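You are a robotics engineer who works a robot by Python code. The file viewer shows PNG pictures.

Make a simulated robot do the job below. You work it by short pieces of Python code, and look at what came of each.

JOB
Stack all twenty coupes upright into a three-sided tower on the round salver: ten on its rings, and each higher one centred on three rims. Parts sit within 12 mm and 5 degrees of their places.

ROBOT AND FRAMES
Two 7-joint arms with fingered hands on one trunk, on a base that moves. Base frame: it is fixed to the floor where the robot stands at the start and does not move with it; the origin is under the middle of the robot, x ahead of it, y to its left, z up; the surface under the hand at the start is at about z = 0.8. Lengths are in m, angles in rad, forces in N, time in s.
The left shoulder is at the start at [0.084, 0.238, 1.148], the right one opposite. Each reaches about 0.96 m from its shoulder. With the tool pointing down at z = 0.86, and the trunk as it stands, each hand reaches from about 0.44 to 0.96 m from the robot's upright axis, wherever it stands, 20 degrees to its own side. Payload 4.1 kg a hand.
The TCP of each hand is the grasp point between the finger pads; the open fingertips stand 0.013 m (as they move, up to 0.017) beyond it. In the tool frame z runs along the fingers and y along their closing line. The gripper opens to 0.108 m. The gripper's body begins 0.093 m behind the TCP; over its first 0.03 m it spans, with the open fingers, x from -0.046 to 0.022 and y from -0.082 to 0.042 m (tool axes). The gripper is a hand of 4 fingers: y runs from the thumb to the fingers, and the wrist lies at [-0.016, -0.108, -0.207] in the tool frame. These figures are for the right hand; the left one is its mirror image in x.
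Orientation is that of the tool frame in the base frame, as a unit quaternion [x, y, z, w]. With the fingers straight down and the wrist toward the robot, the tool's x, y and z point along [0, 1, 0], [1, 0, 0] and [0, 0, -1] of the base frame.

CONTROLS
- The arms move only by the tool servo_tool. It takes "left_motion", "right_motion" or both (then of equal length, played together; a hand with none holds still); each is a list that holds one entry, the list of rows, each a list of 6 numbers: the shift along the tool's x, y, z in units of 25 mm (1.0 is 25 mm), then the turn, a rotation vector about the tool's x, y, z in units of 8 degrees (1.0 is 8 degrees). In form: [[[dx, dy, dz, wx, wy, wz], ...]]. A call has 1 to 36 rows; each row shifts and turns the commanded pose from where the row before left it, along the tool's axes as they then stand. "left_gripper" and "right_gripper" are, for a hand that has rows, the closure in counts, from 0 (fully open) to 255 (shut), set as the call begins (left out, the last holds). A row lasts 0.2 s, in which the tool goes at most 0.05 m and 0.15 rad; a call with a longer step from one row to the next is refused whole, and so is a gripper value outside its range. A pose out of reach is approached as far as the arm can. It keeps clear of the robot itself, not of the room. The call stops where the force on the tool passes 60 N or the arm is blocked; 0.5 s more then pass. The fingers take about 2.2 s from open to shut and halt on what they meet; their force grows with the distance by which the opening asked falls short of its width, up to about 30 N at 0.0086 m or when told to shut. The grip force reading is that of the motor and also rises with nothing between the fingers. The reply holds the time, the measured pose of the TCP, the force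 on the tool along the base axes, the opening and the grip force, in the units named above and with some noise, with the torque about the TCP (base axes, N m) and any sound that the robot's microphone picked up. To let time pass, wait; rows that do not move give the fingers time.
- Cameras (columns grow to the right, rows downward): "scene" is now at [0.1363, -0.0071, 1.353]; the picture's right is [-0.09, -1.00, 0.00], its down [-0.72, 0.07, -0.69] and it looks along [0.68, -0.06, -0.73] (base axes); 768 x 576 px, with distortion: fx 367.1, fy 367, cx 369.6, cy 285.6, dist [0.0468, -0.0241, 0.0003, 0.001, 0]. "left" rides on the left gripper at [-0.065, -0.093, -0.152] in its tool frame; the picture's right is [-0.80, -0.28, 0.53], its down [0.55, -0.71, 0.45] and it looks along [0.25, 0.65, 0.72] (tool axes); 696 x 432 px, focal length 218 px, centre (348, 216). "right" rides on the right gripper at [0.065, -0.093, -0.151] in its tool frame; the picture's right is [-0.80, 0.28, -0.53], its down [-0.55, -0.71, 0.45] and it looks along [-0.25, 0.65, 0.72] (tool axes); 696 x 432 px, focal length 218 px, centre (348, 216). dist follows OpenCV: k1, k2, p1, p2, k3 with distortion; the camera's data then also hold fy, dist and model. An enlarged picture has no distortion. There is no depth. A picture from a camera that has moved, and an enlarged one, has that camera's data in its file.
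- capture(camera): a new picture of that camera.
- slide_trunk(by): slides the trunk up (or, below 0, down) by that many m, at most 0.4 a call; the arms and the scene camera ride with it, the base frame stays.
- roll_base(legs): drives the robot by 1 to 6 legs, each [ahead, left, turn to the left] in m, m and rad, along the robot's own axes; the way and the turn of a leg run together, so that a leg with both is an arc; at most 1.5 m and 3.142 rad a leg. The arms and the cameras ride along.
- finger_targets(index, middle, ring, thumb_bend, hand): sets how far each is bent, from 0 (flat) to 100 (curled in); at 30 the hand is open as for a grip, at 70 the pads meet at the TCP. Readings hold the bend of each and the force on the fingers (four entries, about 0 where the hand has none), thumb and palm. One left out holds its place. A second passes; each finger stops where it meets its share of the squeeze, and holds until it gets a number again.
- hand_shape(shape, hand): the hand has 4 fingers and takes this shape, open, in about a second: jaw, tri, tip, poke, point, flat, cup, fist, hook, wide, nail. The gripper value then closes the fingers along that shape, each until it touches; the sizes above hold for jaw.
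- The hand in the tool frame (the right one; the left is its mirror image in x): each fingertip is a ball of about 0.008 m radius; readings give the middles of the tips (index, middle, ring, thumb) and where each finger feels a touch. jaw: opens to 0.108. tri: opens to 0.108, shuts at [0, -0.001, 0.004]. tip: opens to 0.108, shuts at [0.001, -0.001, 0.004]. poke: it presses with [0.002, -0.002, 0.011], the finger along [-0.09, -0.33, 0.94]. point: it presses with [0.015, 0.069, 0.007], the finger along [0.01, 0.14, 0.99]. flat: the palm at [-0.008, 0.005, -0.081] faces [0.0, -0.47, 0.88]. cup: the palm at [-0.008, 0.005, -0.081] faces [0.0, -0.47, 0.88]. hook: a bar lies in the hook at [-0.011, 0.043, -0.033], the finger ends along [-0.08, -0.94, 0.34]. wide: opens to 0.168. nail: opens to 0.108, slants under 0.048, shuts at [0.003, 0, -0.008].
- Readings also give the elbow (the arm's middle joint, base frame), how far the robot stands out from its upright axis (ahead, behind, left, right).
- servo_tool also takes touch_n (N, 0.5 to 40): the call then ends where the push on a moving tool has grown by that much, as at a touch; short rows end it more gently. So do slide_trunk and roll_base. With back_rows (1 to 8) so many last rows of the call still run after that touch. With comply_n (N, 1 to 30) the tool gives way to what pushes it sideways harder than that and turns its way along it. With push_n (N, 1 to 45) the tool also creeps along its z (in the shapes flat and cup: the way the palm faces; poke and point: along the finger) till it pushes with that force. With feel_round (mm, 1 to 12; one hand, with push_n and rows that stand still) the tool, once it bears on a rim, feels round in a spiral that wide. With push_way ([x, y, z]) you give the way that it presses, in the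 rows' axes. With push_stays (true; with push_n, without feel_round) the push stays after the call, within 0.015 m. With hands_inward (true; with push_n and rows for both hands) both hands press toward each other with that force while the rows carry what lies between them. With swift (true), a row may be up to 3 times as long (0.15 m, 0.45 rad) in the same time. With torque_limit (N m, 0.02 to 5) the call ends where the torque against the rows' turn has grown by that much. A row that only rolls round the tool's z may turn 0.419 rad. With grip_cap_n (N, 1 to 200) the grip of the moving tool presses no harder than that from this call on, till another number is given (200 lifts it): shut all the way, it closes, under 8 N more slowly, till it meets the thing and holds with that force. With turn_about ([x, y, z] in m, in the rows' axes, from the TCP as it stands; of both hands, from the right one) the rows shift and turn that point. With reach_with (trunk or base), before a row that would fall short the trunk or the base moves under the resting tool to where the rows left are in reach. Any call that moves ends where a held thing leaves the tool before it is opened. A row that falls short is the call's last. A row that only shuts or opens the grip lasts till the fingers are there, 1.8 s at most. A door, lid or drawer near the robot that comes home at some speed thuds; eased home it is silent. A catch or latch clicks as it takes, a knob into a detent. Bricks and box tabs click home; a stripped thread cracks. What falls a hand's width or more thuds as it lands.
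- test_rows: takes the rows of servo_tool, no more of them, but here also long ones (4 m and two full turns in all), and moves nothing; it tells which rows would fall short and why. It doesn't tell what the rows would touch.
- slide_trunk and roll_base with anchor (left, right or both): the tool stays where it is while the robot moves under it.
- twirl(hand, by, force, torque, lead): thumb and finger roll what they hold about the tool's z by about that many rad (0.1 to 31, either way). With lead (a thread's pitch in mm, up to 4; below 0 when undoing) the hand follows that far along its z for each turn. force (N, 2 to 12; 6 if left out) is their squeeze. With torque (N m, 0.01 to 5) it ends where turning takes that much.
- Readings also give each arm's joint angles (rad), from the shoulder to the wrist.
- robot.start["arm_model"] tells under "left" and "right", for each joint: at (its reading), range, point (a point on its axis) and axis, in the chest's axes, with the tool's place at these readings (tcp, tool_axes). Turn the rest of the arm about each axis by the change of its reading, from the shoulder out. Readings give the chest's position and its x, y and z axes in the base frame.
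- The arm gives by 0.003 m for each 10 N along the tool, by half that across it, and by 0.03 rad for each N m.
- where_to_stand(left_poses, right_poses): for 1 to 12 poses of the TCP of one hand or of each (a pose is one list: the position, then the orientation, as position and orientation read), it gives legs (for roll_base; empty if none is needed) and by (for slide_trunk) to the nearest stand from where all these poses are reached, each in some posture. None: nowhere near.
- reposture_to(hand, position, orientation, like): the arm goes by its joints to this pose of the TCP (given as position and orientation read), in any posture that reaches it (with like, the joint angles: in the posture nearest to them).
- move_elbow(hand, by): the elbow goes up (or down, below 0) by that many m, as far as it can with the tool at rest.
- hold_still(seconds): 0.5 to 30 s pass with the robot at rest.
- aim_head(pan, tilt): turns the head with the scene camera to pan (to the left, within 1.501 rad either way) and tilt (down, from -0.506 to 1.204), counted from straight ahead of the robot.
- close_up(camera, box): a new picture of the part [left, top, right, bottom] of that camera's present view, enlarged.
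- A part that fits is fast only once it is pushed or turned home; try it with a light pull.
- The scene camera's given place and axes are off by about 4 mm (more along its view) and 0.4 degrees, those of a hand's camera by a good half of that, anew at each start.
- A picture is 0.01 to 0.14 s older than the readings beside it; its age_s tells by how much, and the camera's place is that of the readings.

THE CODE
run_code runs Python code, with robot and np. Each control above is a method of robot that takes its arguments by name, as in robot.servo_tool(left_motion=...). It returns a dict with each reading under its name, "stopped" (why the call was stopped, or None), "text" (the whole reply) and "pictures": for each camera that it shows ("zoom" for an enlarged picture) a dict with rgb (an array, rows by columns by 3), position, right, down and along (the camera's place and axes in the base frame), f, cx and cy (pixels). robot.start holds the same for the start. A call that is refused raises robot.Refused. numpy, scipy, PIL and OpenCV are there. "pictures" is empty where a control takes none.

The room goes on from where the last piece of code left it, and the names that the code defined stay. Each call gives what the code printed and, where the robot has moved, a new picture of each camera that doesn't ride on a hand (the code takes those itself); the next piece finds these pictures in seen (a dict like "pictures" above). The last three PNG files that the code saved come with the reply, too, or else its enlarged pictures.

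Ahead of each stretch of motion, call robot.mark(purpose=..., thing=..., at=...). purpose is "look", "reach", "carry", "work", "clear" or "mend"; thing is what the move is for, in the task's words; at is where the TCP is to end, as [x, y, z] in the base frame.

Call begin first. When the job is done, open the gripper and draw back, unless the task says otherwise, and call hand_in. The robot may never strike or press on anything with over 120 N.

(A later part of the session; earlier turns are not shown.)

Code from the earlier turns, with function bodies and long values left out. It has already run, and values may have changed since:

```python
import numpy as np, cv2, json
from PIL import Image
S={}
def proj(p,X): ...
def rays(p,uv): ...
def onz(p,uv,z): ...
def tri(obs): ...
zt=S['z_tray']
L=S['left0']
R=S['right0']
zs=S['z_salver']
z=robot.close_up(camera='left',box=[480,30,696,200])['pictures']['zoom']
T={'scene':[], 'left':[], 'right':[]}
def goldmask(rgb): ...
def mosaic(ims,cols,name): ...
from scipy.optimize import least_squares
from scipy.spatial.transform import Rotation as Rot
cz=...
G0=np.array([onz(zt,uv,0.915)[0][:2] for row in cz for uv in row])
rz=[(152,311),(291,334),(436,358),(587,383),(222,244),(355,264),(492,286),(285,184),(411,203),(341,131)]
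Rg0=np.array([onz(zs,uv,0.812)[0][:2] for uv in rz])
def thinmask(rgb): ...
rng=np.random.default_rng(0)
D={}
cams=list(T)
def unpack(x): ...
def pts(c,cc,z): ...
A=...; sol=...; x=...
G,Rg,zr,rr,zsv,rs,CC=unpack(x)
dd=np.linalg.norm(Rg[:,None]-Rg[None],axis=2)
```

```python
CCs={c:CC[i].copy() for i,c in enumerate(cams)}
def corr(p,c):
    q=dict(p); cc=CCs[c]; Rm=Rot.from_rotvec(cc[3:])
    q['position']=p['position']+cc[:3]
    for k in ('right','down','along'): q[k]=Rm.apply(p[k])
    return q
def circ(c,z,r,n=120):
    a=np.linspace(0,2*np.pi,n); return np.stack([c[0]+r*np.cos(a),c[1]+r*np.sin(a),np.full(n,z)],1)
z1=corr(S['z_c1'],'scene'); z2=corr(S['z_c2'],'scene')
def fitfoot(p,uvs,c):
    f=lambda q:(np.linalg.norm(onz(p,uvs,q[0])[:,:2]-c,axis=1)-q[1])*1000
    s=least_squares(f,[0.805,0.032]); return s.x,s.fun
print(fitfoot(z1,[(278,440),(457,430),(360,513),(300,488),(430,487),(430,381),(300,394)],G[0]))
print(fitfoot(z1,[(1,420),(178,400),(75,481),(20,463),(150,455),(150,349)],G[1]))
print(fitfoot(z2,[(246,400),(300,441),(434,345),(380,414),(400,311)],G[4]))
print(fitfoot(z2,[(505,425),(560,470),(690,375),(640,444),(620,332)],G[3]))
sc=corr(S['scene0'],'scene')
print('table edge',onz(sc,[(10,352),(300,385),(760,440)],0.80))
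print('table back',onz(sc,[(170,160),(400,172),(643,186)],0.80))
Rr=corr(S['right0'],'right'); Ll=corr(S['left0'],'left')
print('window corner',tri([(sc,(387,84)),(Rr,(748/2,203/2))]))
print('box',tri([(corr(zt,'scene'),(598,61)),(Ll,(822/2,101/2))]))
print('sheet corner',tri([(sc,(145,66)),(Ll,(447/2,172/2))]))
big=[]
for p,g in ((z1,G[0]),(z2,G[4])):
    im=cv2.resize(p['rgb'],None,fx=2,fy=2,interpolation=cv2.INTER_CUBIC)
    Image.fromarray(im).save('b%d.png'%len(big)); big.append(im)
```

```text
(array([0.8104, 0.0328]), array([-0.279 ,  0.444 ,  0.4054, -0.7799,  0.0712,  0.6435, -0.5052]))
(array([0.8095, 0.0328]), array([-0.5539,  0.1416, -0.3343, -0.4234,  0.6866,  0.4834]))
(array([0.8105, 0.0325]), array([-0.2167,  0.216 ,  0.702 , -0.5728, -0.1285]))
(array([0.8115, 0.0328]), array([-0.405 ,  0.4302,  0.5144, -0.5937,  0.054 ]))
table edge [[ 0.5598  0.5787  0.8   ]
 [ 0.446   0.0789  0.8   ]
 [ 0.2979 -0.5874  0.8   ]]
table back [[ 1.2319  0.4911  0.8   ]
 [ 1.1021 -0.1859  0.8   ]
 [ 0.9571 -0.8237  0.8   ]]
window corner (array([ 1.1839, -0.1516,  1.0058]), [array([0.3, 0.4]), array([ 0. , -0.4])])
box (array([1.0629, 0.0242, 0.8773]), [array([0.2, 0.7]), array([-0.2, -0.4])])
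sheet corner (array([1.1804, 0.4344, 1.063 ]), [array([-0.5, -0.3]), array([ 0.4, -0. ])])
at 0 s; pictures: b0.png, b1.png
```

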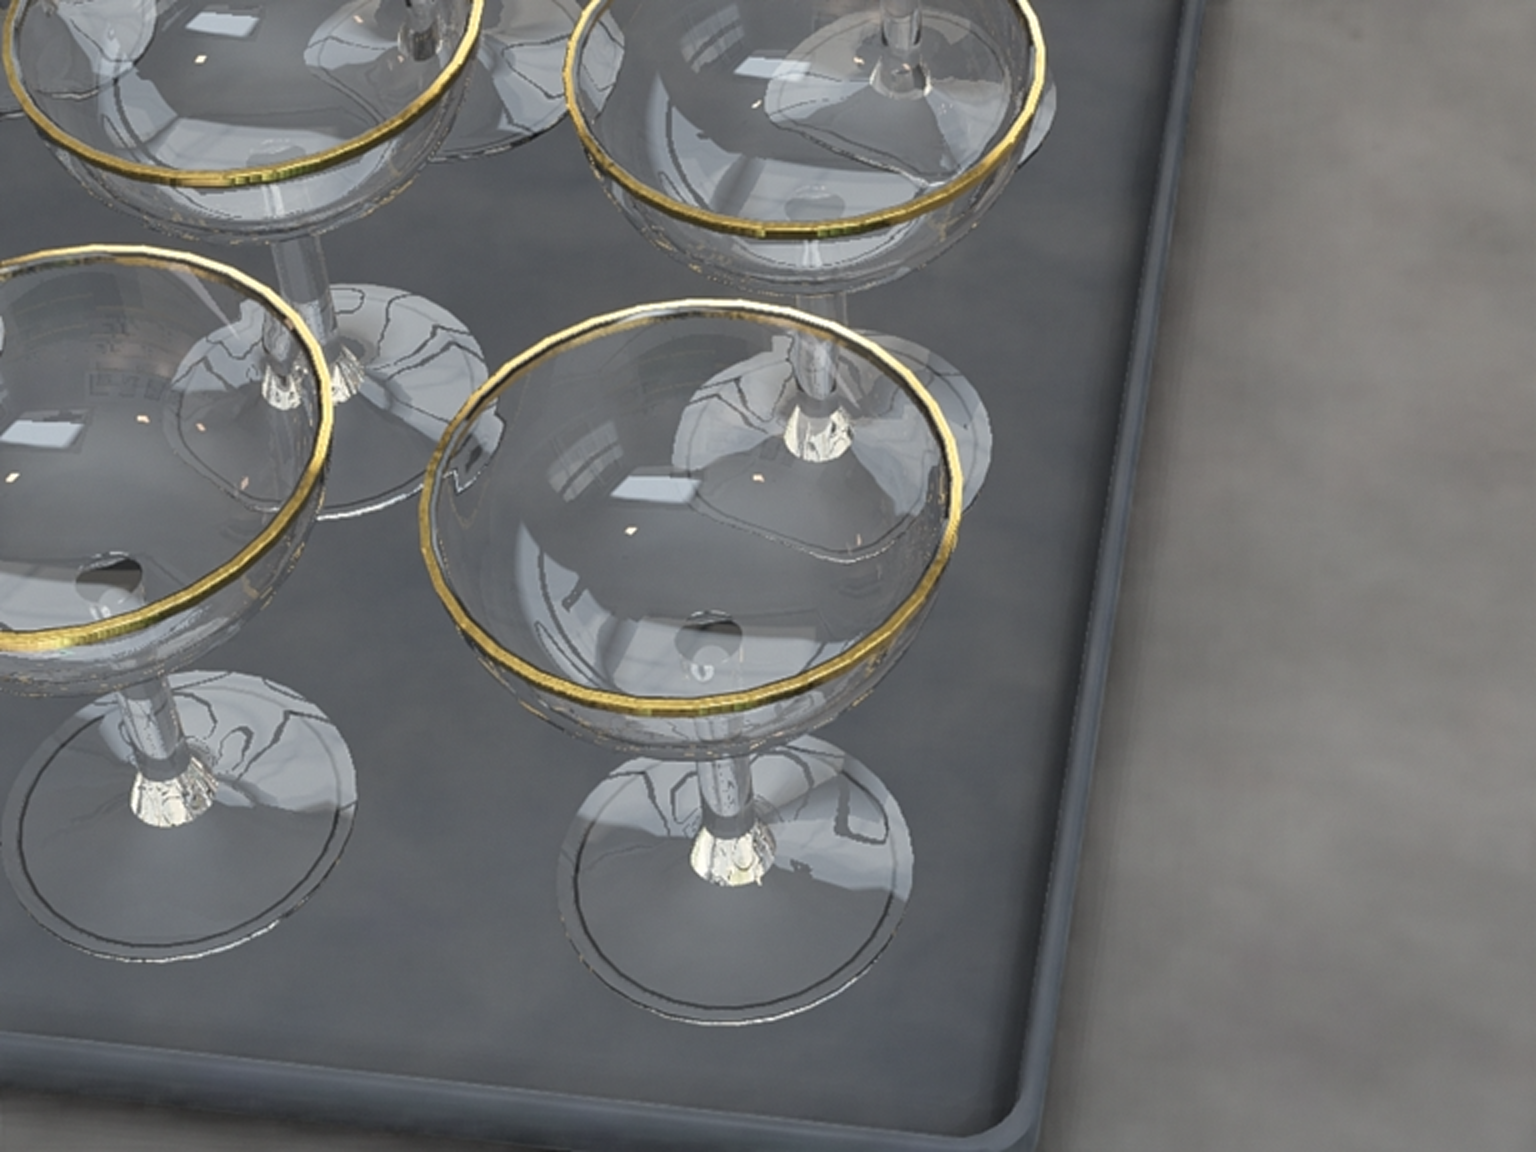

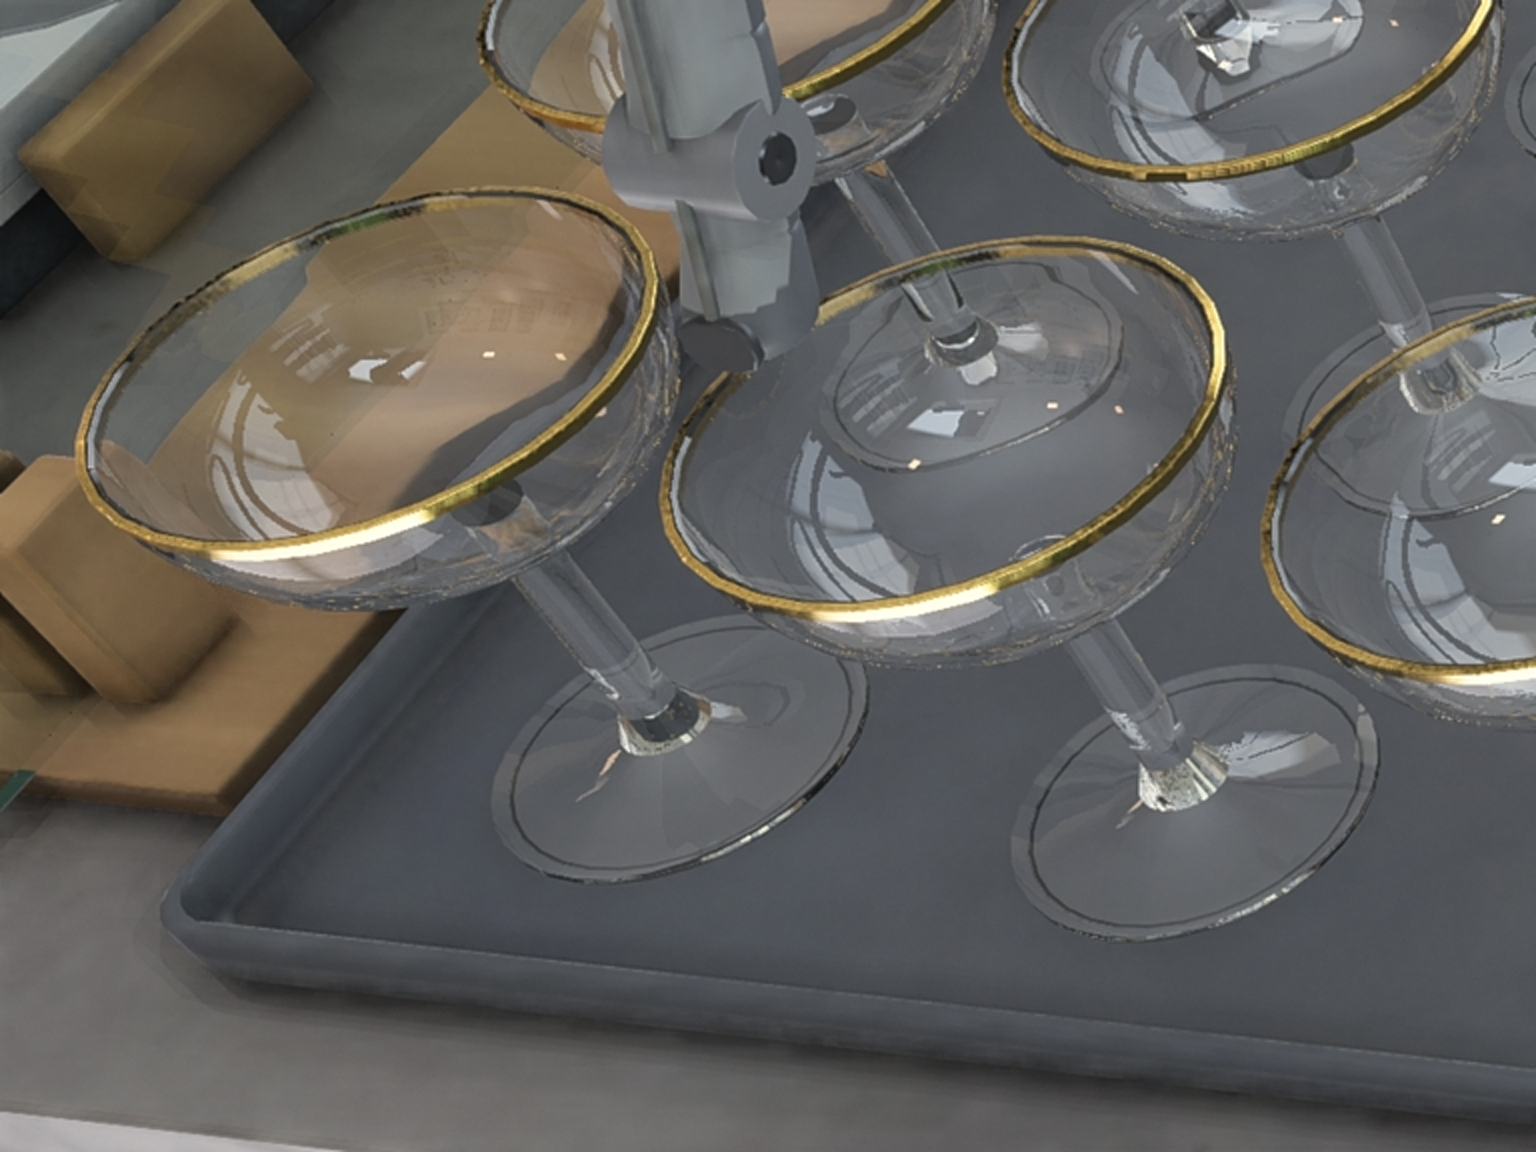

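```python
def Ry(psi):
    p=np.radians(psi); return np.array([[-np.sin(p),np.cos(p),0],[np.cos(p),np.sin(p),0],[0,0,-1]]).T
def rows_from(poses,p0,R0):
    out=[]; 
    for p,Rm in poses:
        out.append(list(map(float,np.r_[R0.T@(np.array(p)-p0)/0.025, Rot.from_matrix(R0.T@Rm).as_rotvec()/np.radians(8)])))
        p0=np.array(p); R0=Rm
    return out
st=robot.start
p0=np.array(st['right_position']); R0=Rot.from_quat(st['right_orientation']).as_matrix()
print(R0)
def test(poses):
    r=robot.test_rows(right_motion=[rows_from(poses,p0,R0)]); return r['text']
for g in (15,10,5,0,16,11,6,1,12,7,2,3):
    print(g,test([(np.r_[G[g],1.04],Ry(25)),(np.r_[G[g],0.91],Ry(25))])[:400])
for k,ps in ((9,0),(8,-49),(7,11),(5,71),(6,-49),(4,11),(2,71),(3,-49),(1,41),(0,11)):
    print('ring',k,test([(np.r_[Rg[k],1.04],Ry(ps)),(np.r_[Rg[k],0.91],Ry(ps))])[:400])
a=robot.close_up(camera='scene',box=[0,50,240,230])['pictures']['zoom']; S['z_pane']=a
b=robot.close_up(camera='left',box=[110,70,340,212])['pictures']['zoom']; S['zl_pane']=b
b=robot.close_up(camera='left',box=[120,270,380,432])['pictures']['zoom']; S['zl_pane2']=b
```

```text
[[ 0.  1.  0.]
 [ 1.  0.  0.]
 [ 0.  0. -1.]]
15 right hand would fall short: row 1, 2 (row 1: joint 7 at its end (1 is at the shoulder); short by 0.009 m and 0.017 rad; another posture of the arm reaches the last pose; with reach_with the robot looks for a place from which the rows are in reach)
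right fingertips at the last pose, as now bent (base frame): [[0.879, -0.019, 0.906], [0.888, -0.036, 0.906], [0.896, -0.052, 0.91], [0.776, -0.085, 0.
10 every row is in reach
right fingertips at the last pose, as now bent (base frame): [[0.776, 0.004, 0.906], [0.785, -0.013, 0.906], [0.793, -0.029, 0.91], [0.672, -0.062, 0.908]]
5 every row is in reach
right fingertips at the last pose, as now bent (base frame): [[0.673, 0.027, 0.906], [0.682, 0.011, 0.906], [0.69, -0.006, 0.91], [0.569, -0.039, 0.908]]
0 every row is in reach
right fingertips at the last pose, as now bent (base frame): [[0.571, 0.05, 0.906], [0.58, 0.033, 0.906], [0.587, 0.017, 0.91], [0.467, -0.016, 0.908]]
16 right hand would fall short: row 1, 2 (row 1: joint 7 at its end (1 is at the shoulder); short by 0.024 m and 0.035 rad; another posture of the arm reaches the last pose; with reach_with the robot looks for a place from which the rows are in reach)
right fingertips at the last pose, as now bent (base frame): [[0.902, 0.084, 0.906], [0.911, 0.067, 0.906], [0.919, 0.051, 0.91], [0.799, 0.018, 0.908]
11 every row is in reach
right fingertips at the last pose, as now bent (base frame): [[0.799, 0.107, 0.906], [0.808, 0.09, 0.906], [0.816, 0.074, 0.91], [0.695, 0.041, 0.908]]
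6 every row is in reach
right fingertips at the last pose, as now bent (base frame): [[0.696, 0.13, 0.906], [0.705, 0.113, 0.906], [0.713, 0.097, 0.91], [0.592, 0.064, 0.908]]
1 every row is in reach
right fingertips at the last pose, as now bent (base frame): [[0.594, 0.153, 0.906], [0.603, 0.136, 0.906], [0.61, 0.12, 0.91], [0.49, 0.087, 0.908]]
12 every row is in reach
right fingertips at the last pose, as now bent (base frame): [[0.822, 0.21, 0.906], [0.831, 0.193, 0.906], [0.838, 0.177, 0.91], [0.718, 0.144, 0.908]]
7 every row is in reach
right fingertips at the last pose, as now bent (base frame): [[0.719, 0.233, 0.906], [0.728, 0.216, 0.906], [0.736, 0.199, 0.91], [0.615, 0.166, 0.908]]
2 right hand would fall short: row 1, 2 (row 1: the arm would meet the other arm; short by 0.013 m and 0.017 rad; another posture of the arm reaches the last pose; with reach_with the robot looks for a place from which the rows are in reach)
right fingertips at the last pose, as now bent (base frame): [[0.617, 0.255, 0.906], [0.626, 0.239, 0.906], [0.633, 0.222, 0.91], [0.513, 0.189, 0.908]]
3 right hand would fall short: row 1, 2 (row 1: the arm would meet the other arm; short by 0.106 m and 0.105 rad; the last pose is in reach with the trunk moved by 0.15 m; with reach_with the robot looks for a place from which the rows are in reach)
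right fingertips at the last pose, as now bent (base frame): [[0.639, 0.358, 0.906], [0.648, 0.341, 0.906], [0.656, 0.325, 0.91], [0.535, 0.292, 0.909]]
ring 9 right hand would fall short: row 1, 2 (row 1: joint 7 at its end (1 is at the shoulder); short by 0.046 m and 0.0 rad; another posture of the arm reaches the last pose; with reach_with the robot looks for a place from which the rows are in reach)
right fingertips at the last pose, as now bent (base frame): [[0.87, -0.449, 0.906], [0.871, -0.468, 0.906], [0.871, -0.486, 0.91], [0.748, -0.466, 0.908
ring 8 every row is in reach
right fingertips at the last pose, as now bent (base frame): [[0.766, -0.516, 0.906], [0.752, -0.529, 0.906], [0.739, -0.541, 0.91], [0.674, -0.434, 0.908]]
ring 7 right hand would fall short: row 1, 2 (row 1: joint 7 at its end (1 is at the shoulder); short by 0.023 m and 0.017 rad; another posture of the arm reaches the last pose; with reach_with the robot looks for a place from which the rows are in reach)
right fingertips at the last pose, as now bent (base frame): [[0.807, -0.369, 0.906], [0.812, -0.388, 0.906], [0.815, -0.405, 0.91], [0.69, -0.408, 0.9
ring 5 right hand would fall short: row 1, 2 (row 1: joint 7 at its end (1 is at the shoulder); short by 0.143 m and 0.75 rad; another posture of the arm reaches the last pose; with reach_with the robot looks for a place from which the rows are in reach)
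right fingertips at the last pose, as now bent (base frame): [[0.67, -0.346, 0.906], [0.689, -0.352, 0.906], [0.706, -0.357, 0.91], [0.646, -0.467, 0.90
ring 6 every row is in reach
right fingertips at the last pose, as now bent (base frame): [[0.676, -0.533, 0.906], [0.663, -0.547, 0.906], [0.649, -0.558, 0.91], [0.584, -0.452, 0.908]]
ring 4 every row is in reach
right fingertips at the last pose, as now bent (base frame): [[0.747, -0.3, 0.906], [0.752, -0.319, 0.906], [0.755, -0.336, 0.91], [0.63, -0.339, 0.908]]
ring 2 right hand would fall short: row 1, 2 (row 1: joint 7 at its end (1 is at the shoulder); short by 0.154 m and 0.733 rad; another posture of the arm reaches the last pose; with reach_with the robot looks for a place from which the rows are in reach)
right fingertips at the last pose, as now bent (base frame): [[0.581, -0.364, 0.906], [0.599, -0.369, 0.906], [0.616, -0.375, 0.91], [0.556, -0.484, 0.
ring 3 every row is in reach
right fingertips at the last pose, as now bent (base frame): [[0.587, -0.551, 0.906], [0.573, -0.564, 0.906], [0.559, -0.576, 0.91], [0.495, -0.469, 0.908]]
ring 1 right hand would fall short: row 1, 2 (row 1: joint 7 at its end (1 is at the shoulder); short by 0.054 m and 0.227 rad; another posture of the arm reaches the last pose; with reach_with the robot looks for a place from which the rows are in reach)
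right fingertips at the last pose, as now bent (base frame): [[0.639, -0.291, 0.906], [0.652, -0.305, 0.906], [0.664, -0.319, 0.91], [0.558, -0.383, 0.
ring 0 every row is in reach
right fingertips at the last pose, as now bent (base frame): [[0.687, -0.231, 0.906], [0.691, -0.25, 0.906], [0.695, -0.267, 0.91], [0.57, -0.27, 0.908]]
at 0 s; pictures: scene, 044_zoom.png, 045_zoom.png, 046_zoom.png
```

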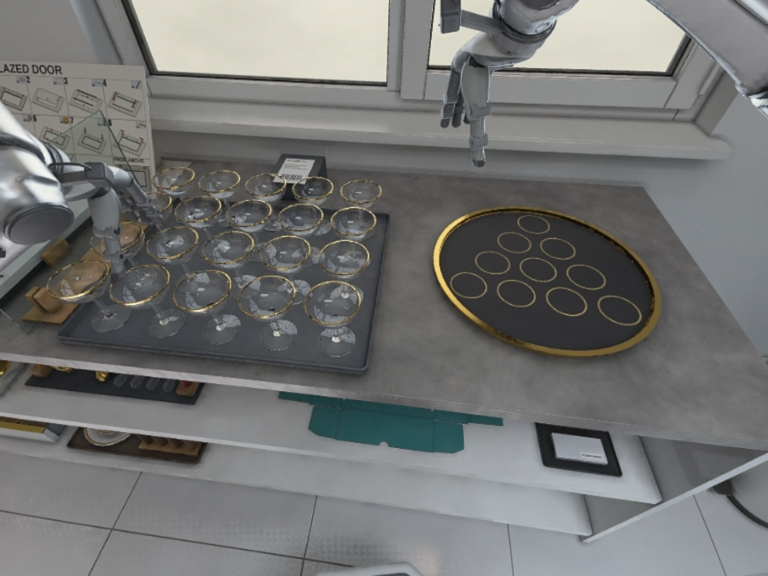

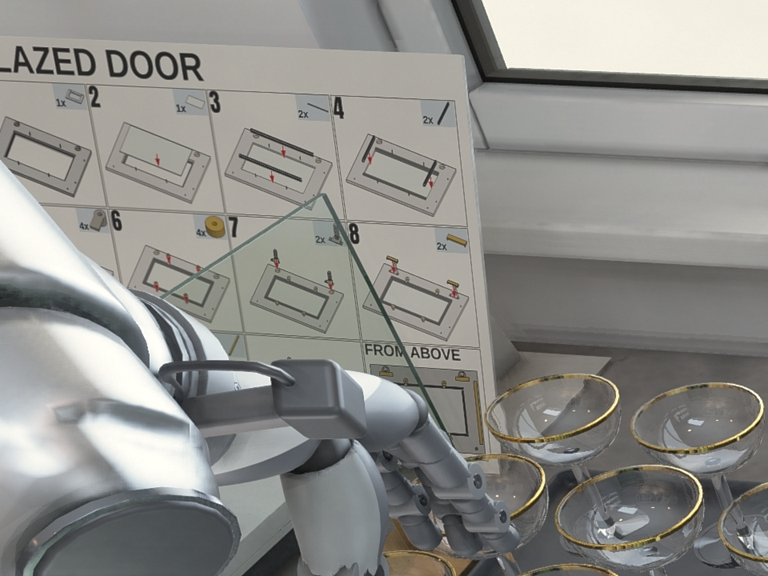

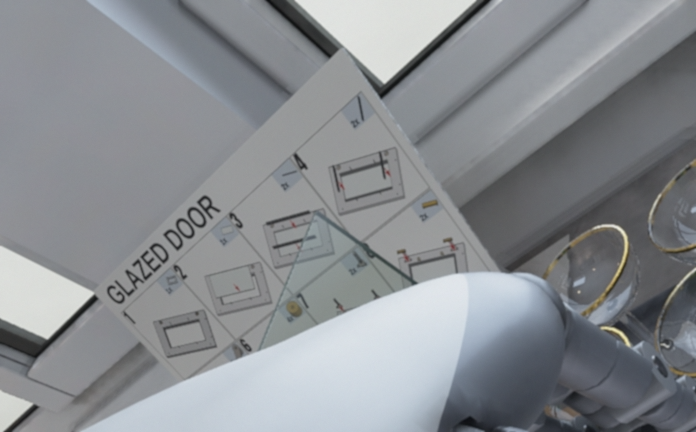

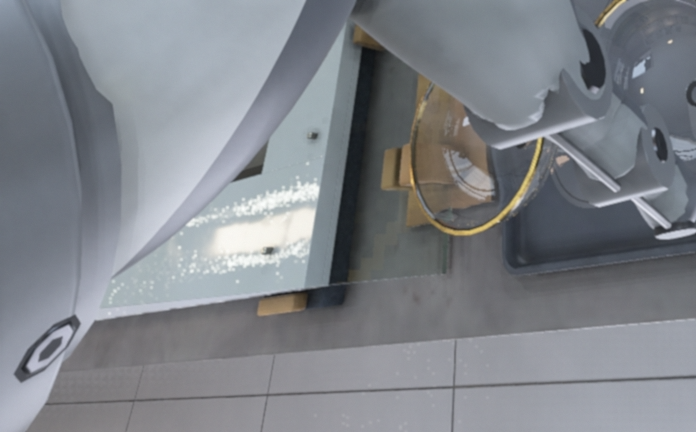

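```python
print('pane top far corner',tri([(corr(S['z_pane'],'scene'),(324,196)),(corr(S['zl_pane'],'left'),(318,211))]))
print('pane bottom near corner',tri([(corr(S['z_c2'],'scene'),(14,389)),(corr(S['zl_pane2'],'left'),(446,272))]), onz(corr(S['zl_pane2'],'left'),[(446,272)],0.815))
AM=robot.start['arm_model']
def rodr(a,t):
    K=np.array([[0,-a[2],a[1]],[a[2],0,-a[0]],[-a[1],a[0],0]]); return np.eye(3)+np.sin(t)*K+(1-np.cos(t))*K@K
class Arm:
    def __init__(s,m):
        s.at=np.array(m['at']); s.rng=np.array(m['range']); s.pt=np.array(m['point']); s.ax=np.array(m['axis']); s.ax/=np.linalg.norm(s.ax,axis=1)[:,None]
        s.tcp=np.array(m['tcp']); s.R=Rot.from_matrix(np.array(m['tool_axes']).T).as_matrix()
    def fk(s,q):
        Rm=np.eye(3); t=np.zeros(3); P=[];Ax=[]
        for i in range(7):
            P.append(Rm@s.pt[i]+t); Ax.append(Rm@s.ax[i])
            Q=rodr(s.ax[i],q[i]-s.at[i]); t=t+Rm@(s.pt[i]-Q@s.pt[i]); Rm=Rm@Q
        return Rm@s.tcp+t,Rm@s.R,np.array(P),np.array(Ax)
    def ik(s,p,Rt,q,it=60,mid=0.0):
        q=np.array(q,float); lo=s.rng[:,0]+0.03; hi=s.rng[:,1]-0.03
        for k in range(it):
            x,Rm,P,Ax=s.fk(q)
            e=np.r_[p-x,0.3*Rot.from_matrix(Rt@Rm.T).as_rotvec()]
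            J=np.vstack([np.cross(Ax,x-P).T,0.3*Ax.T])
            Ji=J.T@np.linalg.inv(J@J.T+1e-4*np.eye(6))
            g=-(np.exp(-(hi-q)*5)-np.exp(-(q-lo)*5))*mid*(k<it-8)
            dq=Ji@e+(np.eye(7)-Ji@J)@g
            dq*=min(1,0.3/max(1e-9,np.abs(dq).max())); q=np.clip(q+dq,lo,hi)
        x,Rm,P,Ax=s.fk(q); err=np.linalg.norm(np.r_[p-x,0.3*Rot.from_matrix(Rt@Rm.T).as_rotvec()])
        return q,err,np.minimum(q-s.rng[:,0],s.rng[:,1]-q).min(),P[3]
AR=Arm(AM['right']); AL=Arm(AM['left'])
qA=AR.at.copy(); qB=qA.copy(); qB[4]+=np.pi; qB[5]*=-1; qB[6]+=np.pi
print(AR.fk(qB)[:2],qB)
def tochest(p,Rm,base,dz):
    Rz=Rot.from_euler('z',base[2]).as_matrix(); c=np.array([base[0]+0.004,base[1],1.1425+dz])
    return Rz.T@(np.array(p)-c),Rz.T@Rm
def scan(arm,q0,p,base,dz,yaws=range(-90,111,20)):
    s=''
    for y in yaws:
        pc,Rc=tochest(p,Ry(y),base,dz); q,e,m,el=arm.ik(pc,Rc,q0,mid=0.5)
        s+=' %5.2f'%m if e<0.001 else '   -- '
    return s
print('      ',''.join('%6d'%y for y in range(-90,111,20)))
for nm,q0 in (('A',qA),('B',qB)):
  for dz in (0,0.12):
    print(nm,dz)
    for k in (9,5,3,0): print('ring%2d'%k,scan(AR,q0,np.r_[Rg[k],0.92],(0,0,0),dz))
    for g in (0,15,12,2): print('glas%2d'%g,scan(AR,q0,np.r_[G[g],0.92],(0,0,0),dz))
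```

```text
pane top far corner (array([0.9707, 0.4654, 1.0414]), [array([0.8, 0. ]), array([-0.6,  0.2])])
pane bottom near corner (array([0.5734, 0.5011, 0.8594]), [array([-8.9, -2.3]), array([ 4.6, -1.9])]) [[0.5847 0.5474 0.815 ]]
(array([ 0.7104, -0.2721,  0.0298]), array([[-0.0004,  1.    ,  0.007 ],
       [ 1.    ,  0.0004,  0.0004],
       [ 0.0004,  0.007 , -1.    ]])) [ 1.3553  1.0374 -0.7173  1.7326  1.1676 -1.6502  0.8622]
          -90   -70   -50   -30   -10    10    30    50    70    90   110
A 0
ring 9   0.17  0.60  0.79  0.62  0.12   --    --    --    --    --    -- 
ring 5   0.48  0.57  0.64  0.76  0.63  0.08   --    --    --    --    -- 
ring 3   0.46  0.51  0.62  0.64  0.46   --    --    --    --    --    -- 
ring 0   0.45  0.53  0.60  0.66  0.65  0.63  0.08   --    --    --    -- 
glas 0   0.45  0.52  0.58  0.65  0.59  0.51  0.50  0.57   --    --    -- 
glas15    --    --   0.34  0.65  0.79  0.40   --    --    --    --    -- 
glas12    --    --    --    --   0.33  0.47  0.13   --    --    --    -- 
glas 2    --   0.11  0.24  0.36  0.47  0.57  0.66  0.53   --    --    -- 
A 0.12
ring 9    --   0.45  0.67  0.66  0.08   --    --    --    --    --    -- 
ring 5   0.56  0.64  0.64  0.59  0.73  0.15   --    --    --    --    -- 
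ring 3   0.55  0.63  0.55  0.60  0.63   --    --    --    --    --    -- 
ring 0   0.51  0.58  0.65  0.58  0.52  0.67  0.24   --    --    --    -- 
glas 0   0.47  0.52  0.58  0.63  0.66  0.52  0.49  0.64   --    --    -- 
glas15    --    --    --   0.50  0.67  0.39   --    --    --    --    -- 
glas12    --    --    --    --    --   0.32   --    --    --    --    -- 
glas 2    --    --   0.13  0.25  0.36  0.47  0.56  0.61   --    --    -- 
B 0
ring 9   0.46  0.55  0.65  0.79  0.93  0.99  0.90   --    --    --    -- 
ring 5   0.46  0.51  0.55  0.52  0.54  0.60  0.70  0.85  0.73  0.55  0.39
ring 3   0.40  0.33  0.30  0.31  0.36  0.44  0.56  0.72  0.70  0.52  0.39
ring 0   0.17  0.37  0.39  0.34  0.33  0.35  0.41  0.52  0.66  0.73  0.59
glas 0   0.14  0.20  0.13  0.30  0.22  0.19  0.19  0.23  0.30  0.41  0.55
glas15    --    --   0.55  0.64  0.75  0.89  0.93  0.90  0.61   --    -- 
glas12    --    --    --    --   0.40  0.51  0.56  0.56  0.42   --    -- 
glas 2    --   0.14  0.27  0.39  0.50  0.60  0.67  0.70  0.71  0.69  0.63
B 0.12
ring 9   0.33  0.63  0.77  0.95  1.10  1.00  0.72   --    --    --    -- 
ring 5   0.40  0.52  0.58  0.65  0.66  0.70  0.78  0.93  0.83  0.63  0.46
ring 3   0.42  0.44  0.42  0.43  0.47  0.53  0.63  0.78  0.82  0.62  0.49
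ring 0   0.10  0.33  0.49  0.47  0.46  0.48  0.52  0.61  0.74  0.83  0.67
glas 0   0.06   --   0.10  0.34  0.35  0.33  0.34  0.36  0.41  0.50  0.63
glas15    --    --   0.50  0.67  0.76  0.82  0.83  0.80   --    --    -- 
glas12    --    --    --    --   0.25  0.40  0.46  0.44   --    --    -- 
glas 2    --   0.03  0.18  0.29  0.40  0.50  0.57  0.62  0.64  0.62  0.55
at 0 s; pictures: none, as the robot has not moved
```

```python
H=0.1075
def cen(*k): return Rg[list(k)].mean(0)
L2=[cen(7,8,9),cen(4,5,7),cen(5,6,8),cen(0,1,4),cen(1,2,5),cen(2,3,6)]
L2=np.array(L2); L3=np.array([L2[[0,1,2]].mean(0),L2[[1,3,4]].mean(0),L2[[2,4,5]].mean(0)]); L4=L3.mean(0)
print('floor corner of table',onz(sc,[(585,541)],0.0), 'base bit',[onz(sc,[(320,573),(405,563)],z) for z in (0.2,0.4,0.6)])
def P7(xy,z,ps): return [float(xy[0]),float(xy[1]),z]+list(map(float,Rot.from_matrix(Ry(ps)).as_quat()))
poses=[P7(G[19],0.91,22),P7(G[19],1.0,22),P7(G[0],0.91,22),P7(G[4],0.91,22),P7(G[15],0.91,22),P7(Rg[9],0.91,0),P7(Rg[8],0.91,-49),P7(Rg[3],0.91,-49),P7(Rg[2],0.91,71),P7(Rg[5],0.91,71),P7(L4,1.26,0)]
print(robot.where_to_stand(right_poses=poses)['text'])
u=np.array([np.cos(np.radians(-12.6)),np.sin(np.radians(-12.6))]); edge=np.array([0.446,0.0789])
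need=[(np.r_[G[19],0.91],22),(np.r_[G[19],1.0],22),(np.r_[G[0],0.91],22),(np.r_[G[0],1.0],22),(np.r_[G[1],0.91],22),(np.r_[G[4],0.91],22),(np.r_[Rg[9],0.91],0),(np.r_[Rg[8],0.91],-49),(np.r_[Rg[3],0.91],-49),(np.r_[Rg[2],0.91],71),(np.r_[Rg[5],0.91],71),(np.r_[L4,1.26],0)]
for base in [(0.05,0.1,0),(0.09,0.12,0),(0.1,0.2,0),(0.12,0.25,0),(0.12,0.25,-0.22),(0.14,0.3,-0.22),(0.06,0.15,0.2)]:
  for dz in (0,0.1):
    s=''
    for p,y in need:
        s+=scan(AR,qB,p,base,dz,[y])
    print(base,dz,'edge %.3f'%((edge-np.array(base[:2]))@u),s)
```

```text
floor corner of table [[ 0.2995 -0.67    0.    ]] base bit [array([[ 0.272 ,  0.1041,  0.2   ],
       [ 0.2717, -0.106 ,  0.2   ]]), array([[ 0.2489,  0.0848,  0.4   ],
       [ 0.2487, -0.0887,  0.4   ]]), array([[ 0.2258,  0.0655,  0.6   ],
       [ 0.2256, -0.0714,  0.6   ]])]
legs: [[0.15, 0.15, 0.0], [0.0, 0.0, 0.262]]
by: 0.2
(0.05, 0.1, 0) 0 edge 0.391    --    --    --    --   0.12  0.37  1.02  0.71  0.38  0.70  0.65  0.56
(0.05, 0.1, 0) 0.1 edge 0.391    --    --   0.07   --   0.25  0.28  1.10  0.80  0.48  0.80  0.73  0.69
(0.09, 0.12, 0) 0 edge 0.356    --    --    --    --    --   0.42  1.03  0.73  0.34  0.70  0.65  0.53
(0.09, 0.12, 0) 0.1 edge 0.356    --    --    --    --   0.13  0.34  1.19  0.82  0.45  0.81  0.74  0.64
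(0.1, 0.2, 0) 0 edge 0.364   0.44  0.48   --    --    --   0.62  1.03  0.85  0.50  0.57  0.53  0.52
(0.1, 0.2, 0) 0.1 edge 0.364    --   0.43   --    --    --   0.54  0.98  0.96  0.64  0.66  0.61  0.76
(0.12, 0.25, 0) 0 edge 0.355   0.66  0.70   --    --    --   0.46  0.93  0.93  0.49  0.48  0.45  0.50
(0.12, 0.25, 0) 0.1 edge 0.355   0.57  0.65   --    --    --   0.57  0.80  1.05  0.68  0.57  0.52  0.69
(0.12, 0.25, -0.22) 0 edge 0.355    --    --    --    --    --   0.51  0.51  0.83  0.72  0.47  0.41  0.58
(0.12, 0.25, -0.22) 0.1 edge 0.355    --    --    --    --   0.06  0.43   --   0.96  0.80  0.54  0.44  0.69
(0.14, 0.3, -0.22) 0 edge 0.347   0.47  0.52   --    --    --   0.45   --   0.89  0.84  0.38   --   0.55
(0.14, 0.3, -0.22) 0.1 edge 0.347   0.37  0.47   --    --    --   0.55   --   1.03  0.93  0.44   --   0.67
(0.06, 0.15, 0.2) 0 edge 0.392   0.33  0.35   --    --    --   0.71  1.09  0.82  0.35  0.20  0.61  0.54
(0.06, 0.15, 0.2) 0.1 edge 0.392    --    --    --    --   0.03  0.66  1.14  0.90  0.54  0.59  0.69  0.45
at 0 s; pictures: scene
```

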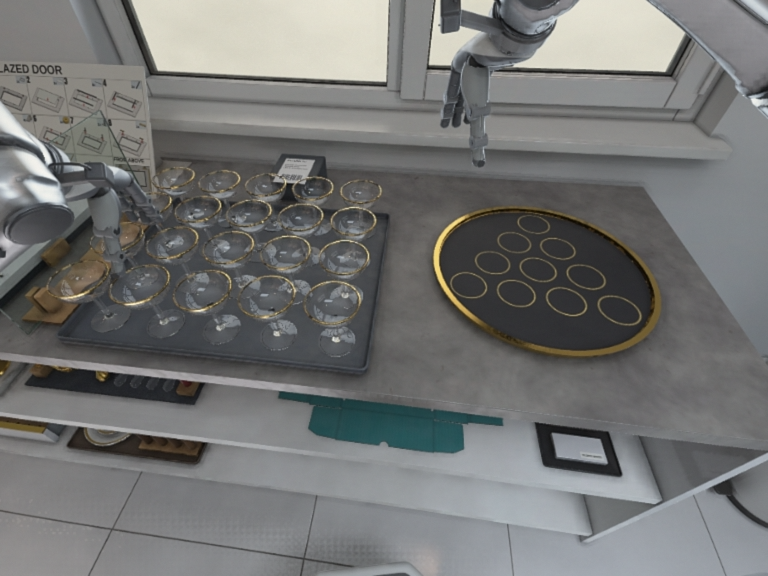

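```python
for g in (15,16,11,12,17,3,1,0): print('glas%2d'%g,scan(AR,qB,np.r_[G[g],0.912],(0,0,0),0,[12,22,32]),scan(AR,qB,np.r_[G[g],1.0],(0,0,0),0,[12,22,32]))
pc,Rc=tochest(np.r_[G[15],1.02],Ry(22),(0,0,0),0)
q1,e,m,el=AR.ik(pc,Rc,qB,mid=0.5); print(q1,e,m,el)
for t in np.linspace(0,1,11):
    x_,R_,P_,_=AR.fk(qA+(q1-qA)*t); print(round(t,1),x_+[0,0,1.1425],R_[:,2],P_[3]+[0,0,1.1425])
for p,y in (((0.33,0.40,1.0),30),((0.30,0.42,0.98),45),((0.36,0.42,1.0),20),((0.25,0.45,0.95),60)):
    pc,Rc=tochest(p,Ry(y),(0,0,0),0); print(p,y,AL.ik(pc,Rc,AL.at,mid=0.3))
```

```text
glas15   0.91  0.92  0.92   0.83  0.87  0.90
glas16   0.63  0.65  0.64   0.67  0.69  0.68
glas11   0.81  0.83  0.84   0.78  0.82  0.87
glas12   0.52  0.55  0.56   0.56  0.59  0.60
glas17    --    --    --     --    --    -- 
glas 3   0.32  0.36  0.40   0.38  0.42  0.46
glas 1   0.46  0.45  0.45   0.43  0.42  0.42
glas 0   0.19  0.19  0.20   0.16  0.16  0.17
[ 1.474   0.5756 -1.1203  1.227   1.1694 -1.1506  0.6017] 3.4868837825936993e-16 0.8565653992552789 [ 0.4625 -0.3139  0.0219]
0.0 [ 0.6318 -0.1872  1.1123] [ 0.007   0.0005 -1.    ] [ 0.3818 -0.4777  1.1935]
0.1 [ 0.6063 -0.0752  1.1374] [-0.1459  0.4805 -0.8648] [ 0.3934 -0.4635  1.1898]
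0.2 [0.5833 0.0089 1.2055] [-0.2943  0.8358 -0.4634] [ 0.4042 -0.4486  1.1863]
0.3 [0.5886 0.0519 1.2965] [-0.2778  0.957   0.0831] [ 0.4144 -0.4332  1.183 ]
0.4 [0.6348 0.0543 1.3776] [-0.023   0.8332  0.5525] [ 0.4237 -0.4173  1.1798]
0.5 [0.7142 0.0283 1.4175] [0.3987 0.5478 0.7355] [ 0.4323 -0.401   1.1769]
0.6 [ 0.8034 -0.0087  1.3993] [0.8033 0.2298 0.5495] [ 0.44   -0.3842  1.1741]
0.7 [ 0.8735 -0.041   1.327 ] [ 0.9966 -0.0082  0.0822] [ 0.4469 -0.367   1.1715]
0.8 [ 0.903  -0.0593  1.2215] [ 0.881  -0.1126 -0.4595] [ 0.453  -0.3496  1.169 ]
0.9 [ 0.8845 -0.062   1.1108] [ 0.5    -0.0932 -0.861 ] [ 0.4582 -0.3318  1.1666]
1.0 [ 0.8249 -0.0528  1.02  ] [-0. -0. -1.] [ 0.4625 -0.3139  1.1644]
(0.33, 0.4, 1.0) 30 (array([-0.8197,  1.3747,  0.8988,  2.4833,  1.0433, -1.6197,  1.5129]), np.float64(0.22633966642902592), np.float64(0.029999999999999805), array([-0.0546,  0.6064, -0.0086]))
(0.3, 0.42, 0.98) 45 (array([-0.9051,  1.2899,  0.8452,  2.4833,  0.9204, -1.7749,  1.7153]), np.float64(0.2619566364771392), np.float64(0.029999999999999805), array([-0.0887,  0.5943, -0.0216]))
(0.36, 0.42, 1.0) 20 (array([-0.7477,  1.4195,  0.829 ,  2.4833,  1.0591, -1.4578,  1.2812]), np.float64(0.15342704086098777), np.float64(0.029999999999999805), array([-0.0333,  0.612 , -0.0055]))
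(0.25, 0.45, 0.95) 60 (array([-0.9733,  1.0764,  0.7032,  2.4833,  0.6998, -1.9457,  1.7799]), np.float64(0.29643382987853073), np.float64(0.029999999999999805), array([-0.153 ,  0.5553, -0.0657]))
at 0 s; pictures: none, as the robot has not moved
```

```python
CMD={'left':(np.array(st['left_position']),0.0),'right':(np.array(st['right_position']),0.0)}
def blend(W,rad):
    W=[np.array(w,float) for w in W]; 
    if np.isscalar(rad): rad=[rad]*len(W)
    out=[W[0]]
    for i in range(1,len(W)-1):
        a,b,c=W[i-1],W[i],W[i+1]; la=np.linalg.norm(b-a); lc=np.linalg.norm(c-b)
        ra=min(rad[i-1],la*(0.999 if i==1 else 0.5)); rc=min(rad[i-1],lc*(0.999 if i==len(W)-2 else 0.5))
        s=b+(a-b)/la*ra; e=b+(c-b)/lc*rc
        for t in np.linspace(0,1,25): out.append((1-t)**2*s+2*t*(1-t)*b+t*t*e)
    out.append(W[-1]); out=np.array(out)
    d=np.r_[0,np.cumsum(np.linalg.norm(np.diff(out,axis=0),axis=1))]
    s=np.linspace(0,d[-1],600)
    return s,np.stack([np.interp(s,d,out[:,k]) for k in range(3)],1)
def traj(W,y0,y1,rad=0.05,vmax=0.21,acc=0.45,slow0=(0,1),slow1=(0,1),turn=(0.0,0.0)):
    s,P=blend(W,rad); Ltot=s[-1]; ds=s[1]
    a=np.clip((s-turn[0])/max(1e-6,Ltot-turn[0]-turn[1]),0,1); a=0.5*a+0.5*a*a*(3-2*a)
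    Y=y0+(y1-y0)*a
    v=np.full(len(s),vmax)
    v=np.minimum(v,0.66/np.maximum(1e-6,np.abs(np.gradient(np.radians(Y),ds))))
    kap=np.linalg.norm(np.gradient(np.gradient(P,ds,axis=0),ds,axis=0),axis=1)
    kap=np.convolve(kap,np.ones(15)/15,'same')
    v=np.minimum(v,np.sqrt(0.6/np.maximum(kap,1e-6)))
    v[s<slow0[0]]=np.minimum(v[s<slow0[0]],slow0[1]); k=s>Ltot-slow1[0]; v[k]=np.minimum(v[k],slow1[1])
    v[0]=v[-1]=0.004
    for i in range(1,len(s)): v[i]=min(v[i],np.sqrt(v[i-1]**2+2*acc*ds))
    for i in range(len(s)-2,-1,-1): v[i]=min(v[i],np.sqrt(v[i+1]**2+2*acc*0.6*ds))
    t=np.r_[0,np.cumsum(ds/((v[1:]+v[:-1])/2))]; n=int(np.ceil(t[-1]/0.2))
    tt=np.linspace(0,t[-1],n+1)[1:]
    return [(np.array([np.interp(x,t,P[:,k]) for k in range(3)]),float(np.interp(x,t,Y))) for x in tt]
def torows(tr,hand='right'):
    p,y=CMD[hand]; return rows_from([(a,Ry(b)) for a,b in tr],p,Ry(y))
def yaw_of(q):
    M=Rot.from_quat(q).as_matrix(); return np.degrees(np.arctan2(M[1,1],M[0,1])),np.degrees(M[:2,2])
LAST={}
def show(r,hand='right'):
    LAST['r']=r
    p=np.array(r[hand+'_position']); y,t=yaw_of(r[hand+'_orientation'])
    print('t %.1f'%r['time'],'stop:',r['stopped'],'pos',p,'err mm',np.round((p-CMD[hand][0])*1000,1),'yaw %.1f'%y,'lean',np.round(t,2),'F',r[hand+'_contact_force'],'open',r[hand+'_opening'],'grip',r[hand+'_gripper_force'],'ff',r[hand+'_finger forces'])
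    for l in r['text'].split('\n'):
        if 'sound' in l or 'short' in l or 'heard' in l or 'touch' in l: print('   ',l)
def go(tr,hand='right',**kw):
    rows=torows(tr,hand); assert len(rows)<=36,len(rows)
    r=robot.servo_tool(**{hand+'_motion':[rows]},**kw)
    CMD[hand]=(np.array(tr[-1][0]),tr[-1][1]); show(r,hand); return r
def check(tr,hand='right'):
    t=robot.test_rows(**{hand+'_motion':[torows(tr,hand)]})['text'].split('\n')[0]; return t
pL=CMD['left'][0]
tr=traj([pL,(0.575,0.33,1.11),(0.50,0.52,1.13)],0,25,rad=0.08)
print(len(tr),check(tr,'left'))
if check(tr,'left').startswith('every'):
    robot.mark(purpose='clear',thing='left hand away from the coupes',at=[0.50,0.52,1.13])
    r=go(tr,'left'); print(r['left_elbow'],r['left_joint angles'])
    robot.mark(purpose='reach',thing='first coupe',at=[float(G[15][0]),float(G[15][1]),0.912])
    r=robot.hand_shape(shape='tri',hand='right'); print(r['text'])
    a=robot.close_up(camera='scene',box=[400,20,600,170])
    b=robot.close_up(camera='right',box=[290,140,500,380])
```

```text
11 every row is in reach
t 3.4 stop: None pos [0.4986 0.518  1.1301] err mm [-1.4 -2.   0.1] yaw 25.0 lean [-0.06 -0.1 ] F [0.2, 0.0, -0.5] open 0.1078 grip 0.0 ff [0.1, 0.0, 0.0, 0.1, 0.1, 0.1]
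[0.1135, 0.6201, 1.181] [0.136, 1.616, 0.347, 2.192, 1.314, -1.621, 1.042]
time: 4.3
left_position: [0.4981, 0.5183, 1.13]
left_orientation: [0.537, 0.843, -0.001, 0.0]
left_contact_force: [0.6, -0.1, 0.2]
left_wrist_torque: [0.0, -0.01, 0.01]
left_opening: 0.1078
left_gripper_force: 0.1
left_shape: jaw
left_bend: [30.0, 30.0, 30.0, 30.0]
left_finger forces: [0.0, 0.1, 0.0, 0.1, 0.0, 0.0]
left_fingertips: [[-0.008, 0.0599, 0.0035], [0.0103, 0.0619, 0.0044], [0.028, 0.0623, -0.0002], [0.0076, -0.06, 0.0019]]
left_joint angles: [0.134, 1.614, 0.353, 2.194, 1.314, -1.625, 1.04]
left_elbow: [0.1135, 0.6201, 1.181]
right_position: [0.6398, -0.1859, 1.1082]
right_orientation: [0.707, 0.707, -0.001, 0.0]
right_contact_force: [-0.3, -0.3, -0.2]
right_wrist_torque: [-0.02, 0.0, 0.0]
right_opening: 0.1056
right_gripper_force: 0.0
right_shape: tri
right_bend: [30.0, 30.0, 92.0, 31.0]
right_finger forces: [0.0, 0.0, 0.0, 0.0, 0.0, 0.0]
right_fingertips: [[0.0103, 0.0604, 0.0045], [-0.0106, 0.0624, 0.0033], [-0.0273, -0.0084, -0.0561], [-0.0075, -0.0616, 0.0018]]
right_joint angles: [1.346, 1.037, -0.721, 1.737, -1.979, 1.642, -2.276]
right_elbow: [0.3854, -0.4758, 1.1949]
trunk travel left (down, up): [-0.656, 0.284]
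robot x, y, heading: [0.0028, -0.0005, 0.001]
stands out: [0.723, 0.289, 0.693, 0.559]
chest position: [0.0045, 0.0009, 1.1484]
chest axes: [[1.0, 0.0, -0.0034], [0.0, 1.0, -0.001], [0.0034, 0.001, 1.0]]
head pan, tilt: [-0.093, 0.81]
at 4 s; pictures: scene, 054_zoom.png, 055_zoom.png
```

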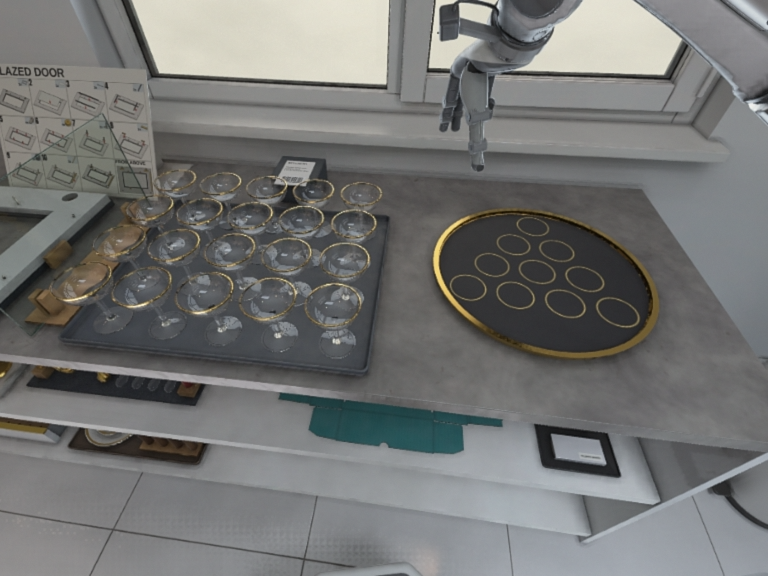

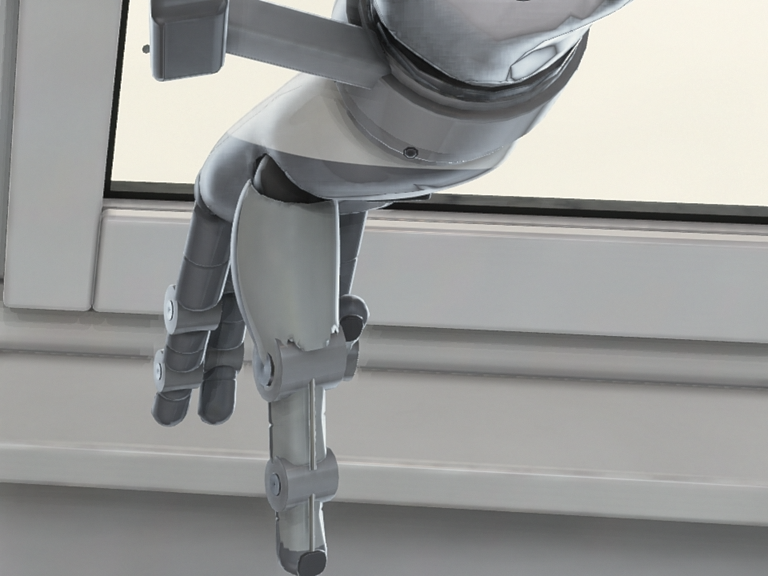

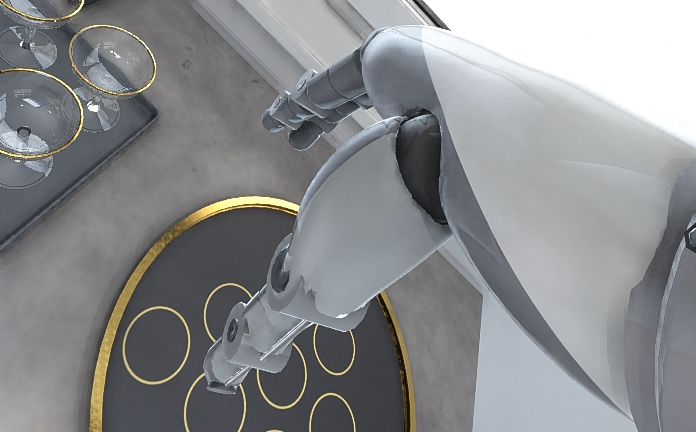

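```python
XC=-0.003; ZG=0.912
def tcp_for(c,z,yaw,xc=None,yc=0.0):
    M=Ry(yaw); xc=XC if xc is None else xc
    return np.r_[c[0],c[1],z]-M[:,0]*xc-M[:,1]*yc
pt=tcp_for(G[15],1.01,22)
robot.mark(purpose='reach',thing='first coupe',at=list(map(float,tcp_for(G[15],ZG,22))))
try:
    r=robot.reposture_to(hand='right',position=list(map(float,pt)),orientation=list(map(float,Rot.from_matrix(Ry(22)).as_quat())),like=list(map(float,q1)))
    CMD['right']=(pt,22.0); show(r); print(r['right_joint angles'],r['right_elbow'])
except robot.Refused as e:
    print('refused',e)
```

```text
t 9.7 stop: None pos [ 0.8268 -0.05    1.0101] err mm [-0.9  0.1  0.1] yaw 22.2 lean [-0.16 -0.03] F [-0.5, 0.2, 0.0] open 0.1056 grip 0.1 ff [0.0, 0.1, 0.0, 0.1, 0.0, 0.1]
[1.422, 0.567, -1.066, 1.265, 1.103, -1.176, 0.613] [0.4659, -0.3155, 1.1541]
at 10 s; pictures: scene
```

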